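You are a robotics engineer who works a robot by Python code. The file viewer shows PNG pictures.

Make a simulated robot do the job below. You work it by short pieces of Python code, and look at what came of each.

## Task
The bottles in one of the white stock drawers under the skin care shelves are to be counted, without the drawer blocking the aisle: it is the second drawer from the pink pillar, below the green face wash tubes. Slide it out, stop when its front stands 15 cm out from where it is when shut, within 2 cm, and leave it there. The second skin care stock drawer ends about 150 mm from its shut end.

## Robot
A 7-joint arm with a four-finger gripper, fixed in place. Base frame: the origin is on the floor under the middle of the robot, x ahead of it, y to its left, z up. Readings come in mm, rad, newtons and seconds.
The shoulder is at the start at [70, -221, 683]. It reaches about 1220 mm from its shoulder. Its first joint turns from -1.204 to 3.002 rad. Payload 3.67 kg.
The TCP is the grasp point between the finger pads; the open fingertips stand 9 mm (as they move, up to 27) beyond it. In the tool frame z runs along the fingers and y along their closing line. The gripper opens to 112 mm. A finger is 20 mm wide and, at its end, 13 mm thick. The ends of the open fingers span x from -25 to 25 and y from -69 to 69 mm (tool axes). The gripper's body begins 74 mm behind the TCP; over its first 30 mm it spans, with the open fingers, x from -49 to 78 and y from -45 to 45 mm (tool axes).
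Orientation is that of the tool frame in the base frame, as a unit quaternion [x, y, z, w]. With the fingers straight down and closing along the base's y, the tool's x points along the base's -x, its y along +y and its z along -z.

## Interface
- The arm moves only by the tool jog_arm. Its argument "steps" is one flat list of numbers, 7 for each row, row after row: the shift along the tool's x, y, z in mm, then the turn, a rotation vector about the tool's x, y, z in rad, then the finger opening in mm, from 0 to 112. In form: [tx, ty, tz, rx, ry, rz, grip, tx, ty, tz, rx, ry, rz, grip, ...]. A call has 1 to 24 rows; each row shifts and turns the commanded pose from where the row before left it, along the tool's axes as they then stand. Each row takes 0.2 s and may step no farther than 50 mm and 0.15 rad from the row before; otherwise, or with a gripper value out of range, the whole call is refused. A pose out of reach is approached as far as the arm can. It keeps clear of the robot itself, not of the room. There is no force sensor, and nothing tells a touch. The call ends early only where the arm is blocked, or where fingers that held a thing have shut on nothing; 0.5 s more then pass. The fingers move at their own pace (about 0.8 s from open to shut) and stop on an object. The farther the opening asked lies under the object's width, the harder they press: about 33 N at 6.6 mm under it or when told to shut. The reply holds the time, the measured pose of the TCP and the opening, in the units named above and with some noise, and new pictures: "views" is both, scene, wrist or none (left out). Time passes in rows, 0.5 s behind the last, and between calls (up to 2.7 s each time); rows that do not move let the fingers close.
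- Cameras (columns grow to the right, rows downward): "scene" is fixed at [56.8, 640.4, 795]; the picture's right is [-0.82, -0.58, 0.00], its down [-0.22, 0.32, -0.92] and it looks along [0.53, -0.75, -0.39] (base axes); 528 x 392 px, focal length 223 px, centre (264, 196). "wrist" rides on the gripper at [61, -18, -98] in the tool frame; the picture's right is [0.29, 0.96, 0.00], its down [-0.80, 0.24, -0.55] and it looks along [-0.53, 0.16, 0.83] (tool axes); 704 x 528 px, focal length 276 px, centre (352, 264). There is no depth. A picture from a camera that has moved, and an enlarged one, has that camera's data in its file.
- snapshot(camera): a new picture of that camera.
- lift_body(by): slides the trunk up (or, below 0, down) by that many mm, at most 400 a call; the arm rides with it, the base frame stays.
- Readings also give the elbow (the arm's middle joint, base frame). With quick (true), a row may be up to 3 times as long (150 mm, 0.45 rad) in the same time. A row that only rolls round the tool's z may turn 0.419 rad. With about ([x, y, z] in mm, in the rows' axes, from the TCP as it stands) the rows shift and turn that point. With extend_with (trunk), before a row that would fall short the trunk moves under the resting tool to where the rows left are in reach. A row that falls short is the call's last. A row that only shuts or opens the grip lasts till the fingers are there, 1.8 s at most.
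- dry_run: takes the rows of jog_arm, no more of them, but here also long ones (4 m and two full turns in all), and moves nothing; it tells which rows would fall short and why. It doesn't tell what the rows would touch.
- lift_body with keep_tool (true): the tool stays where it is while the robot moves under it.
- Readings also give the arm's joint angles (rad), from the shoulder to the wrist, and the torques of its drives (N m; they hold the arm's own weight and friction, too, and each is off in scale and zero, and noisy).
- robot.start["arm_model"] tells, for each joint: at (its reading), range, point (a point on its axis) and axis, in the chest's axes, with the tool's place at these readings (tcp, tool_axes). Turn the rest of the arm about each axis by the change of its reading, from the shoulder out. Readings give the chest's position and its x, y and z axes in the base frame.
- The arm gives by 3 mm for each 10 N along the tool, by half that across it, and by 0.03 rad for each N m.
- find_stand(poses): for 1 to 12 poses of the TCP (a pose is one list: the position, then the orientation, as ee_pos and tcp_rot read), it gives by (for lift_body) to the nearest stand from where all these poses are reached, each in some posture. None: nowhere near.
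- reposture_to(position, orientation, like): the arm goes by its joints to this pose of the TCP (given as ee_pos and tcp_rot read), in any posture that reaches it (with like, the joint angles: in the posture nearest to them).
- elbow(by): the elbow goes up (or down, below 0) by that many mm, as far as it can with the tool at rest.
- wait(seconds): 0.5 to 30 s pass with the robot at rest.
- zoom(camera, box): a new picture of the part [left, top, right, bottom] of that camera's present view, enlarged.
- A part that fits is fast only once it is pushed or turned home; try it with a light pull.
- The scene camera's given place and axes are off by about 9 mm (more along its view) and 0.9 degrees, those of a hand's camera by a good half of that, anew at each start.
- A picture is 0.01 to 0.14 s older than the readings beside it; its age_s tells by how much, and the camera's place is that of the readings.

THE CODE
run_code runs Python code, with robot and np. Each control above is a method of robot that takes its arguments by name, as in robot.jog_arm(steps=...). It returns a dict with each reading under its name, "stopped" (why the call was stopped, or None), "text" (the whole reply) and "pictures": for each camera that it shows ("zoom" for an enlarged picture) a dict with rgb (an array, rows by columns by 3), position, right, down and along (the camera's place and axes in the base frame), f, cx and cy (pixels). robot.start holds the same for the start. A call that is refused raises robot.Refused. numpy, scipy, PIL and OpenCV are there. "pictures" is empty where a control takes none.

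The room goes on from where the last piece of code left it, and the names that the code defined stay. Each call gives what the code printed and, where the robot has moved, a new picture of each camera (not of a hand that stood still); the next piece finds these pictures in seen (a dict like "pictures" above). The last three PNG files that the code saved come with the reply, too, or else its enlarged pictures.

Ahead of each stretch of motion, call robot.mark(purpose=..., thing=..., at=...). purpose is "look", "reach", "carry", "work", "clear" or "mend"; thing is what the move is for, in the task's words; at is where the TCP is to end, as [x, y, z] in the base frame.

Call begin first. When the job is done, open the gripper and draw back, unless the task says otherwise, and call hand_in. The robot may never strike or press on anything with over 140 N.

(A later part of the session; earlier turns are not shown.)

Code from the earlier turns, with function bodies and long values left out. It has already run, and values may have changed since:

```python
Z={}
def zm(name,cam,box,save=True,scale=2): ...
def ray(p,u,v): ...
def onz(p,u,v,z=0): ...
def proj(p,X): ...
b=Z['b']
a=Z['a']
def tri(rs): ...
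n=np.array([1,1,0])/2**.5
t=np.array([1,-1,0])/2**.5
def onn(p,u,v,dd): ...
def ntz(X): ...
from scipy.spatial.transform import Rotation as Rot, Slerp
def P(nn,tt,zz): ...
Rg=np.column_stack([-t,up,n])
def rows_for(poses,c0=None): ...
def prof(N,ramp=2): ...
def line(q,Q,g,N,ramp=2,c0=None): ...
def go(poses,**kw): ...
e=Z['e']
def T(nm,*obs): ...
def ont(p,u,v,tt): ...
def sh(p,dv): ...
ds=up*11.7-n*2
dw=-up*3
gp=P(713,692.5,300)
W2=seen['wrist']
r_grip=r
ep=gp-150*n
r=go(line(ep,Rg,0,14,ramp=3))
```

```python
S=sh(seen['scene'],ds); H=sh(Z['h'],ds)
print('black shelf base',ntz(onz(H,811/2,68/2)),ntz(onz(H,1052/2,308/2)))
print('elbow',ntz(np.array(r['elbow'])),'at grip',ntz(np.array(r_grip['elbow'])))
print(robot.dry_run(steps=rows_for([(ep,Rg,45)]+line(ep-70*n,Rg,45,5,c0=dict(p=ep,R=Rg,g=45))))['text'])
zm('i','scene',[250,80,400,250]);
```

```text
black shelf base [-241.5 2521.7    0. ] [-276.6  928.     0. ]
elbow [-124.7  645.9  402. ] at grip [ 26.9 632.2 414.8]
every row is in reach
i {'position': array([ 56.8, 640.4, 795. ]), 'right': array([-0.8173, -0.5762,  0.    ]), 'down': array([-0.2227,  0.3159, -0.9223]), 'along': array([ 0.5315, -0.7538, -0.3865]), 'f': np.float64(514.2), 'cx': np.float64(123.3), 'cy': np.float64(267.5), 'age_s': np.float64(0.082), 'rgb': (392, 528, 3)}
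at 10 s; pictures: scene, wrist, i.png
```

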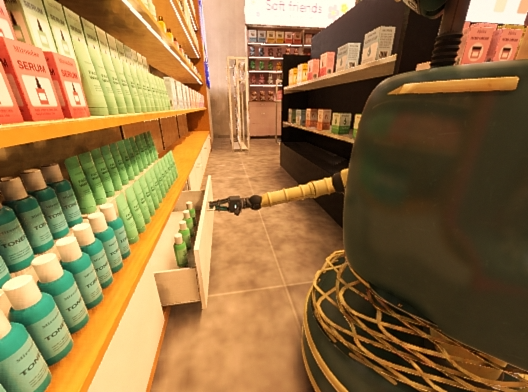

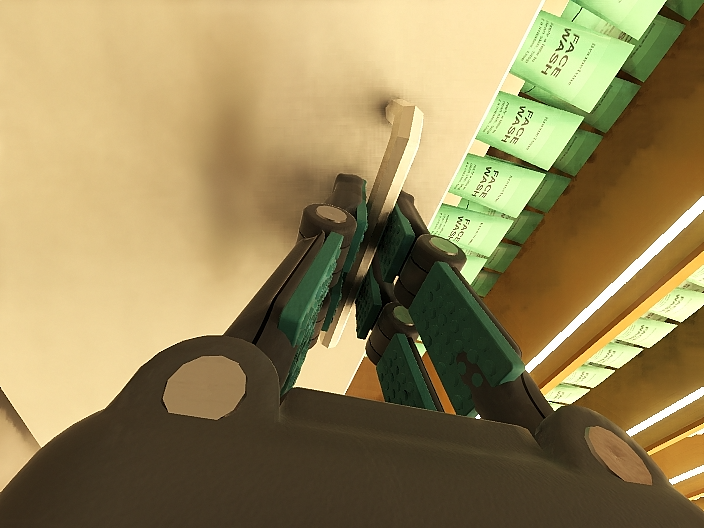

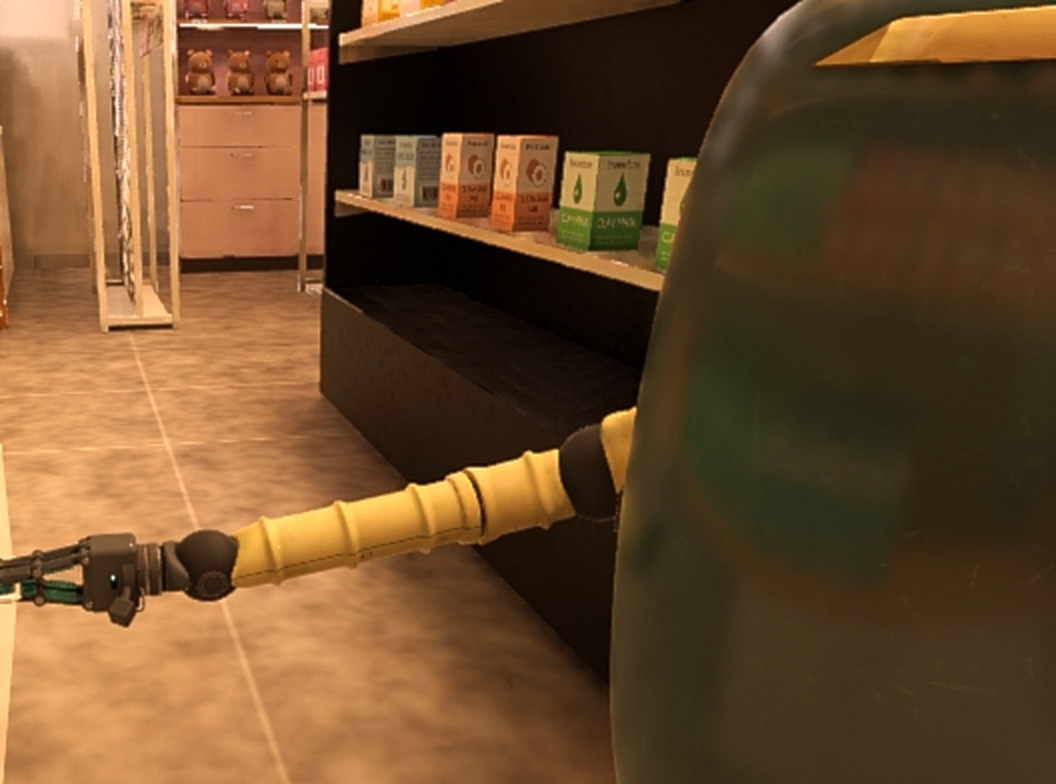

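```python
from scipy.optimize import least_squares
def adj(p,x):
    q=dict(p);Rr=Rot.from_rotvec(x[:3]).as_matrix()
    for k in('right','down','along'): q[k]=Rr@np.array(p[k])
    q['position']=np.array(p['position'])+x[3:6]; return q
ii=Z['i'];h=Z['h']
def res(x):
    o=list(x[:3]/0.016)+list(x[3:6]/9)
    o+=list((proj(adj(e,x),P(646.6,680,257.3))-np.array([461,462])/2)/2)
    o+=list((proj(adj(e,x),P(646.6,680,317.1))-np.array([442,320])/2)/2)
    for u,v in [(464,780),(497,648),(540,480),(598,250),(637,90)]: o.append((onz(adj(b,x),u/2,v/2)@n-x[6])/2)
    for p,u,v in [(ii,321,393),(ii,608,688),(h,811,68),(h,1052,308)]: o.append((onz(adj(p,x),u/2,v/2)@n-x[7])/4)
    for u,v in [(838,76),(1011,579)]: o.append((onz(adj(b,x),u/2,v/2)@n-x[8])/2)
    for u,v in [(497,649),(1011,579)]: o.append((onz(adj(b,x),u/2,v/2)@t-x[9])/2)
    return o
f=least_squares(res,[0,0,0,0,0,0,758,-270,250,366.]); X=f.x; print(X.round(3),np.round(f.fun,1))
W0=robot.start['pictures']['wrist']; print('tile line by wrist',ntz(onz(W0,235,150)),ntz(onz(W0,470,1)))
print('post now',ntz(onz(adj(h,X),495/2,261/2,300)),'post shut',ntz(onz(adj(a,X),372/2,490/2,300)))
print('post now',ntz(ont(adj(h,X),495/2,261/2,637)),'post shut',ntz(ont(adj(a,X),372/2,490/2,637)))
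```

```text
[-7.00000e-03 -1.10000e-02 -1.00000e-03 -1.62900e+00 -1.84700e+00
 -6.15500e+00  7.60649e+02 -2.65303e+02  2.55527e+02  3.78186e+02] [-0.4 -0.7 -0.  -0.2 -0.2 -0.7 -0.2 -0.8  0.3  0.9 -0.   0.1 -0.3 -0.5
  0.8 -0.1  0.3  1.7 -1.9 -1.3  1.3 -0.1  0.1]
tile line by wrist [ 253.5 1039.8    0. ] [257.4 590.    0. ]
post now [601.3 645.5 300. ] post shut [751.8 636.  300. ]
post now [600.4 637.  303.9] post shut [752.  637.  299.5]
at 10 s; pictures: none, as the robot has not moved
```

```python
Sh=np.array([70.7,-220.5,682.6])
def elbow_minn(p):
    W=p-221.5*n; v=W-Sh; L=np.linalg.norm(v); u=v/L
    aa=(521.3**2-481.4**2+L*L)/(2*L); rr=np.sqrt(521.3**2-aa*aa)
    return (Sh+u*aa)@n-rr*np.sqrt(1-(u@n)**2)
way=[(8,0,60),(25,5,70),(42,30,80),(54,70,90),(65,112,90),(76,152,90),(85,180,90),(90,194,90)]
ret=[(ep,Rg,50)]+[(ep-dn*n+dt*t,Rg,g) for dn,dt,g in way]
print([round(elbow_minn(p)) for p,_,_ in ret])
print(robot.dry_run(steps=rows_for(ret))['text'])
```

```text
[-130, -138, -154, -165, -167, -165, -160, -155, -153]
every row is in reach
at 10 s; pictures: scene, wrist
```

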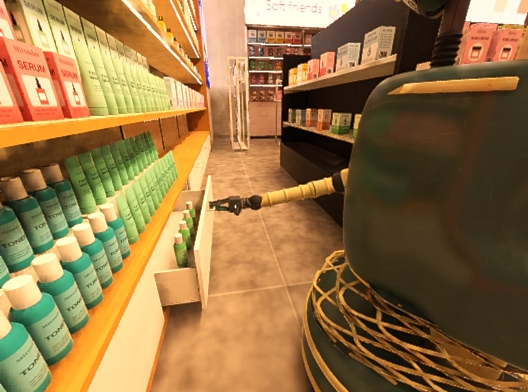

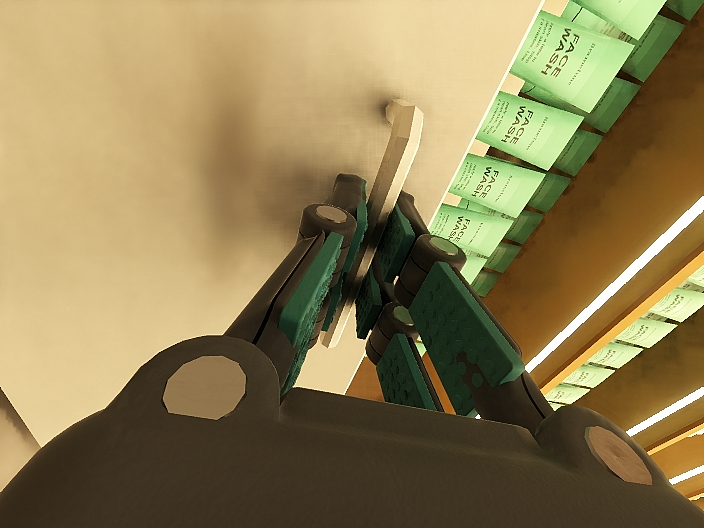

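```python
robot.mark(purpose='clear',thing='second skin care stock drawer',at=[float(x) for x in ret[-1][0]])
r=go(ret)
print('elbow',ntz(np.array(r['elbow'])))
zm('j','scene',[140,150,290,330]); zm('k','scene',[185,180,245,225]);
```

```text
time_s: 12.4
ee_pos: [960.8, -293.4, 299.7]
tcp_rot: [0.273, 0.651, 0.654, 0.271]
gripper_width: 90.4
joint angles: [1.094, 0.859, 1.564, 1.232, 0.667, -0.572, -0.932]
joint torques: [30.48, 15.8, 24.39, 1.33, 0.89, -0.37, -0.44]
elbow: [397.8, -590.0, 512.4]
joints allow a turn about the tool's z of: [4.189, -2.793]
trunk travel left (down, up): [-131.0, 709.0]
chest position: [0.9, 0.5, 682.7]
chest axes: [[1.0, 0.0, -0.0003], [0.0, 1.0, 0.0007], [0.0003, -0.0007, 1.0]]
ntz [471.9 886.9 299.7] cmd [473.  886.5 300. ]
elbow [-135.9  698.5  512.4]
j {'position': array([ 56.8, 640.4, 795. ]), 'right': array([-0.8173, -0.5762,  0.    ]), 'down': array([-0.2227,  0.3159, -0.9223]), 'along': array([ 0.5315, -0.7538, -0.3865]), 'f': np.float64(485.6), 'cx': np.float64(370.7), 'cy': np.float64(100.2), 'age_s': np.float64(0.078), 'rgb': (392, 528, 3)}
k {'position': array([ 56.8, 640.4, 795. ]), 'right': array([-0.8173, -0.5762,  0.    ]), 'down': array([-0.2227,  0.3159, -0.9223]), 'along': array([ 0.5315, -0.7538, -0.3865]), 'f': np.float64(1942.4), 'cx': np.float64(690.8), 'cy': np.float64(139.4), 'age_s': np.float64(0.078), 'rgb': (392, 528, 3)}
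at 12 s; pictures: scene, wrist, j.png, k.png
```

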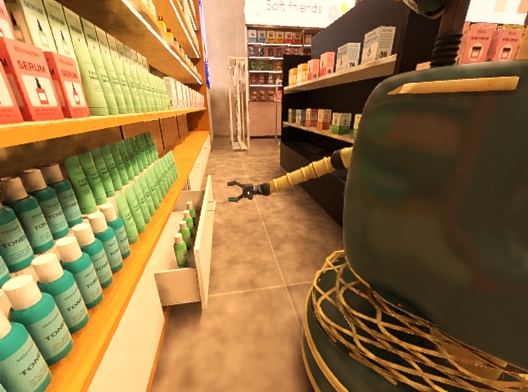

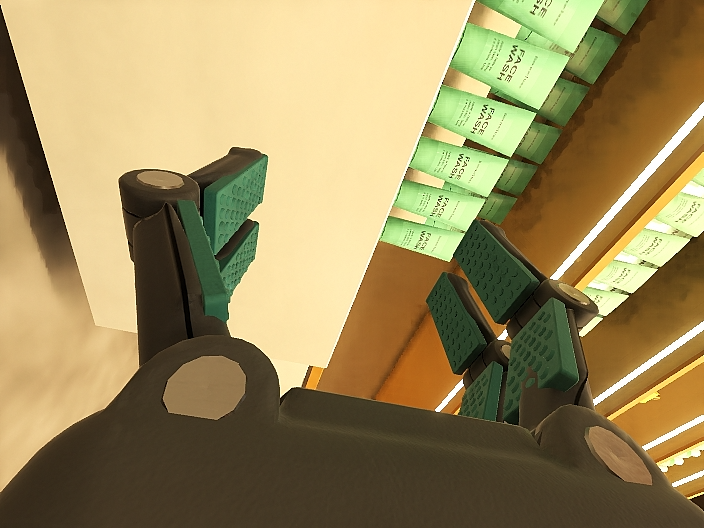

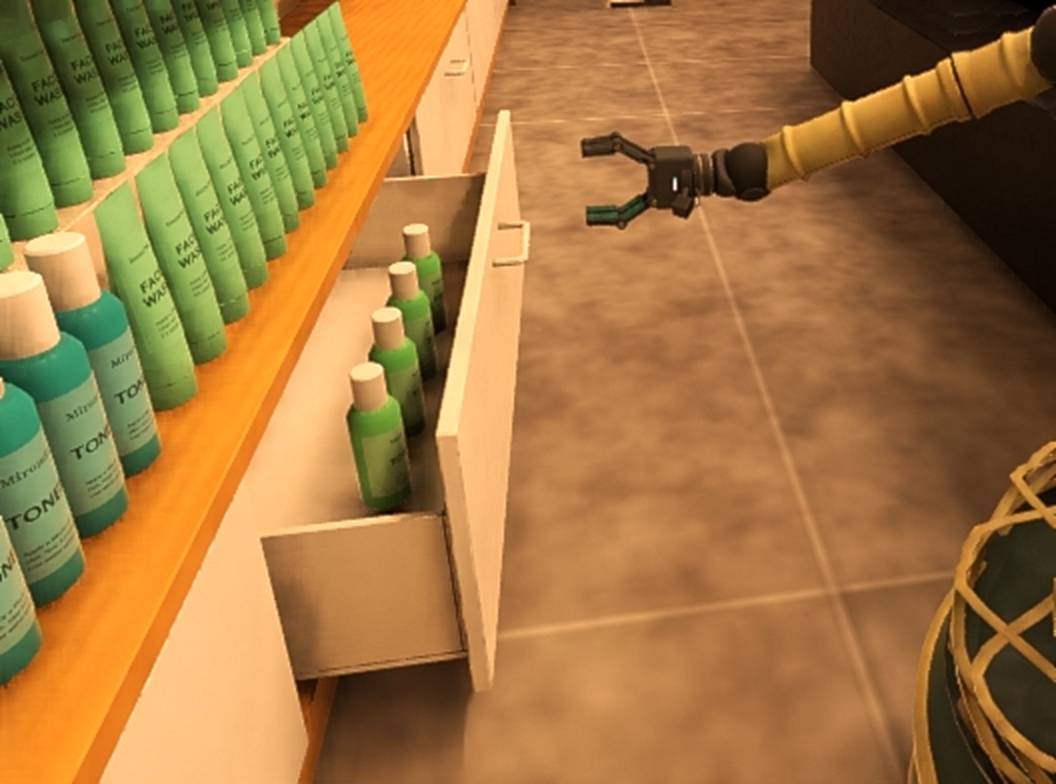

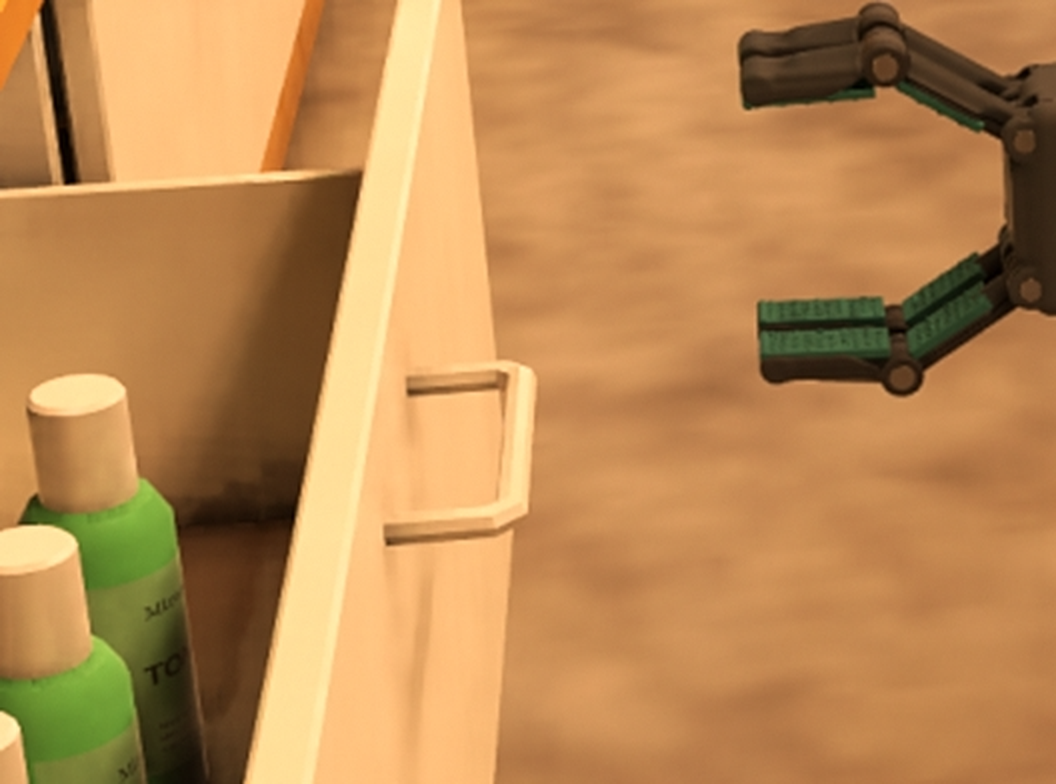

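```python
k=Z['k']
for (u,v),(u0,v0) in [((386,536),(372,490)),((408,384),(440,331))]:
    p1=onz(adj(k,X),u/2,v/2,300);p0=onz(adj(a,X),u0/2,v0/2,300);print(ntz(p0),ntz(p1),(p0-p1)@n)
```

```text
[751.8 636.  300. ] [603.5 635.8 300. ] 148.3024979157729
[752.  748.2 300. ] [603.6 747.6 300. ] 148.37629255346724
at 12 s; pictures: none, as the robot has not moved
```

Request:
hand_in()

```text
Handed in.
```

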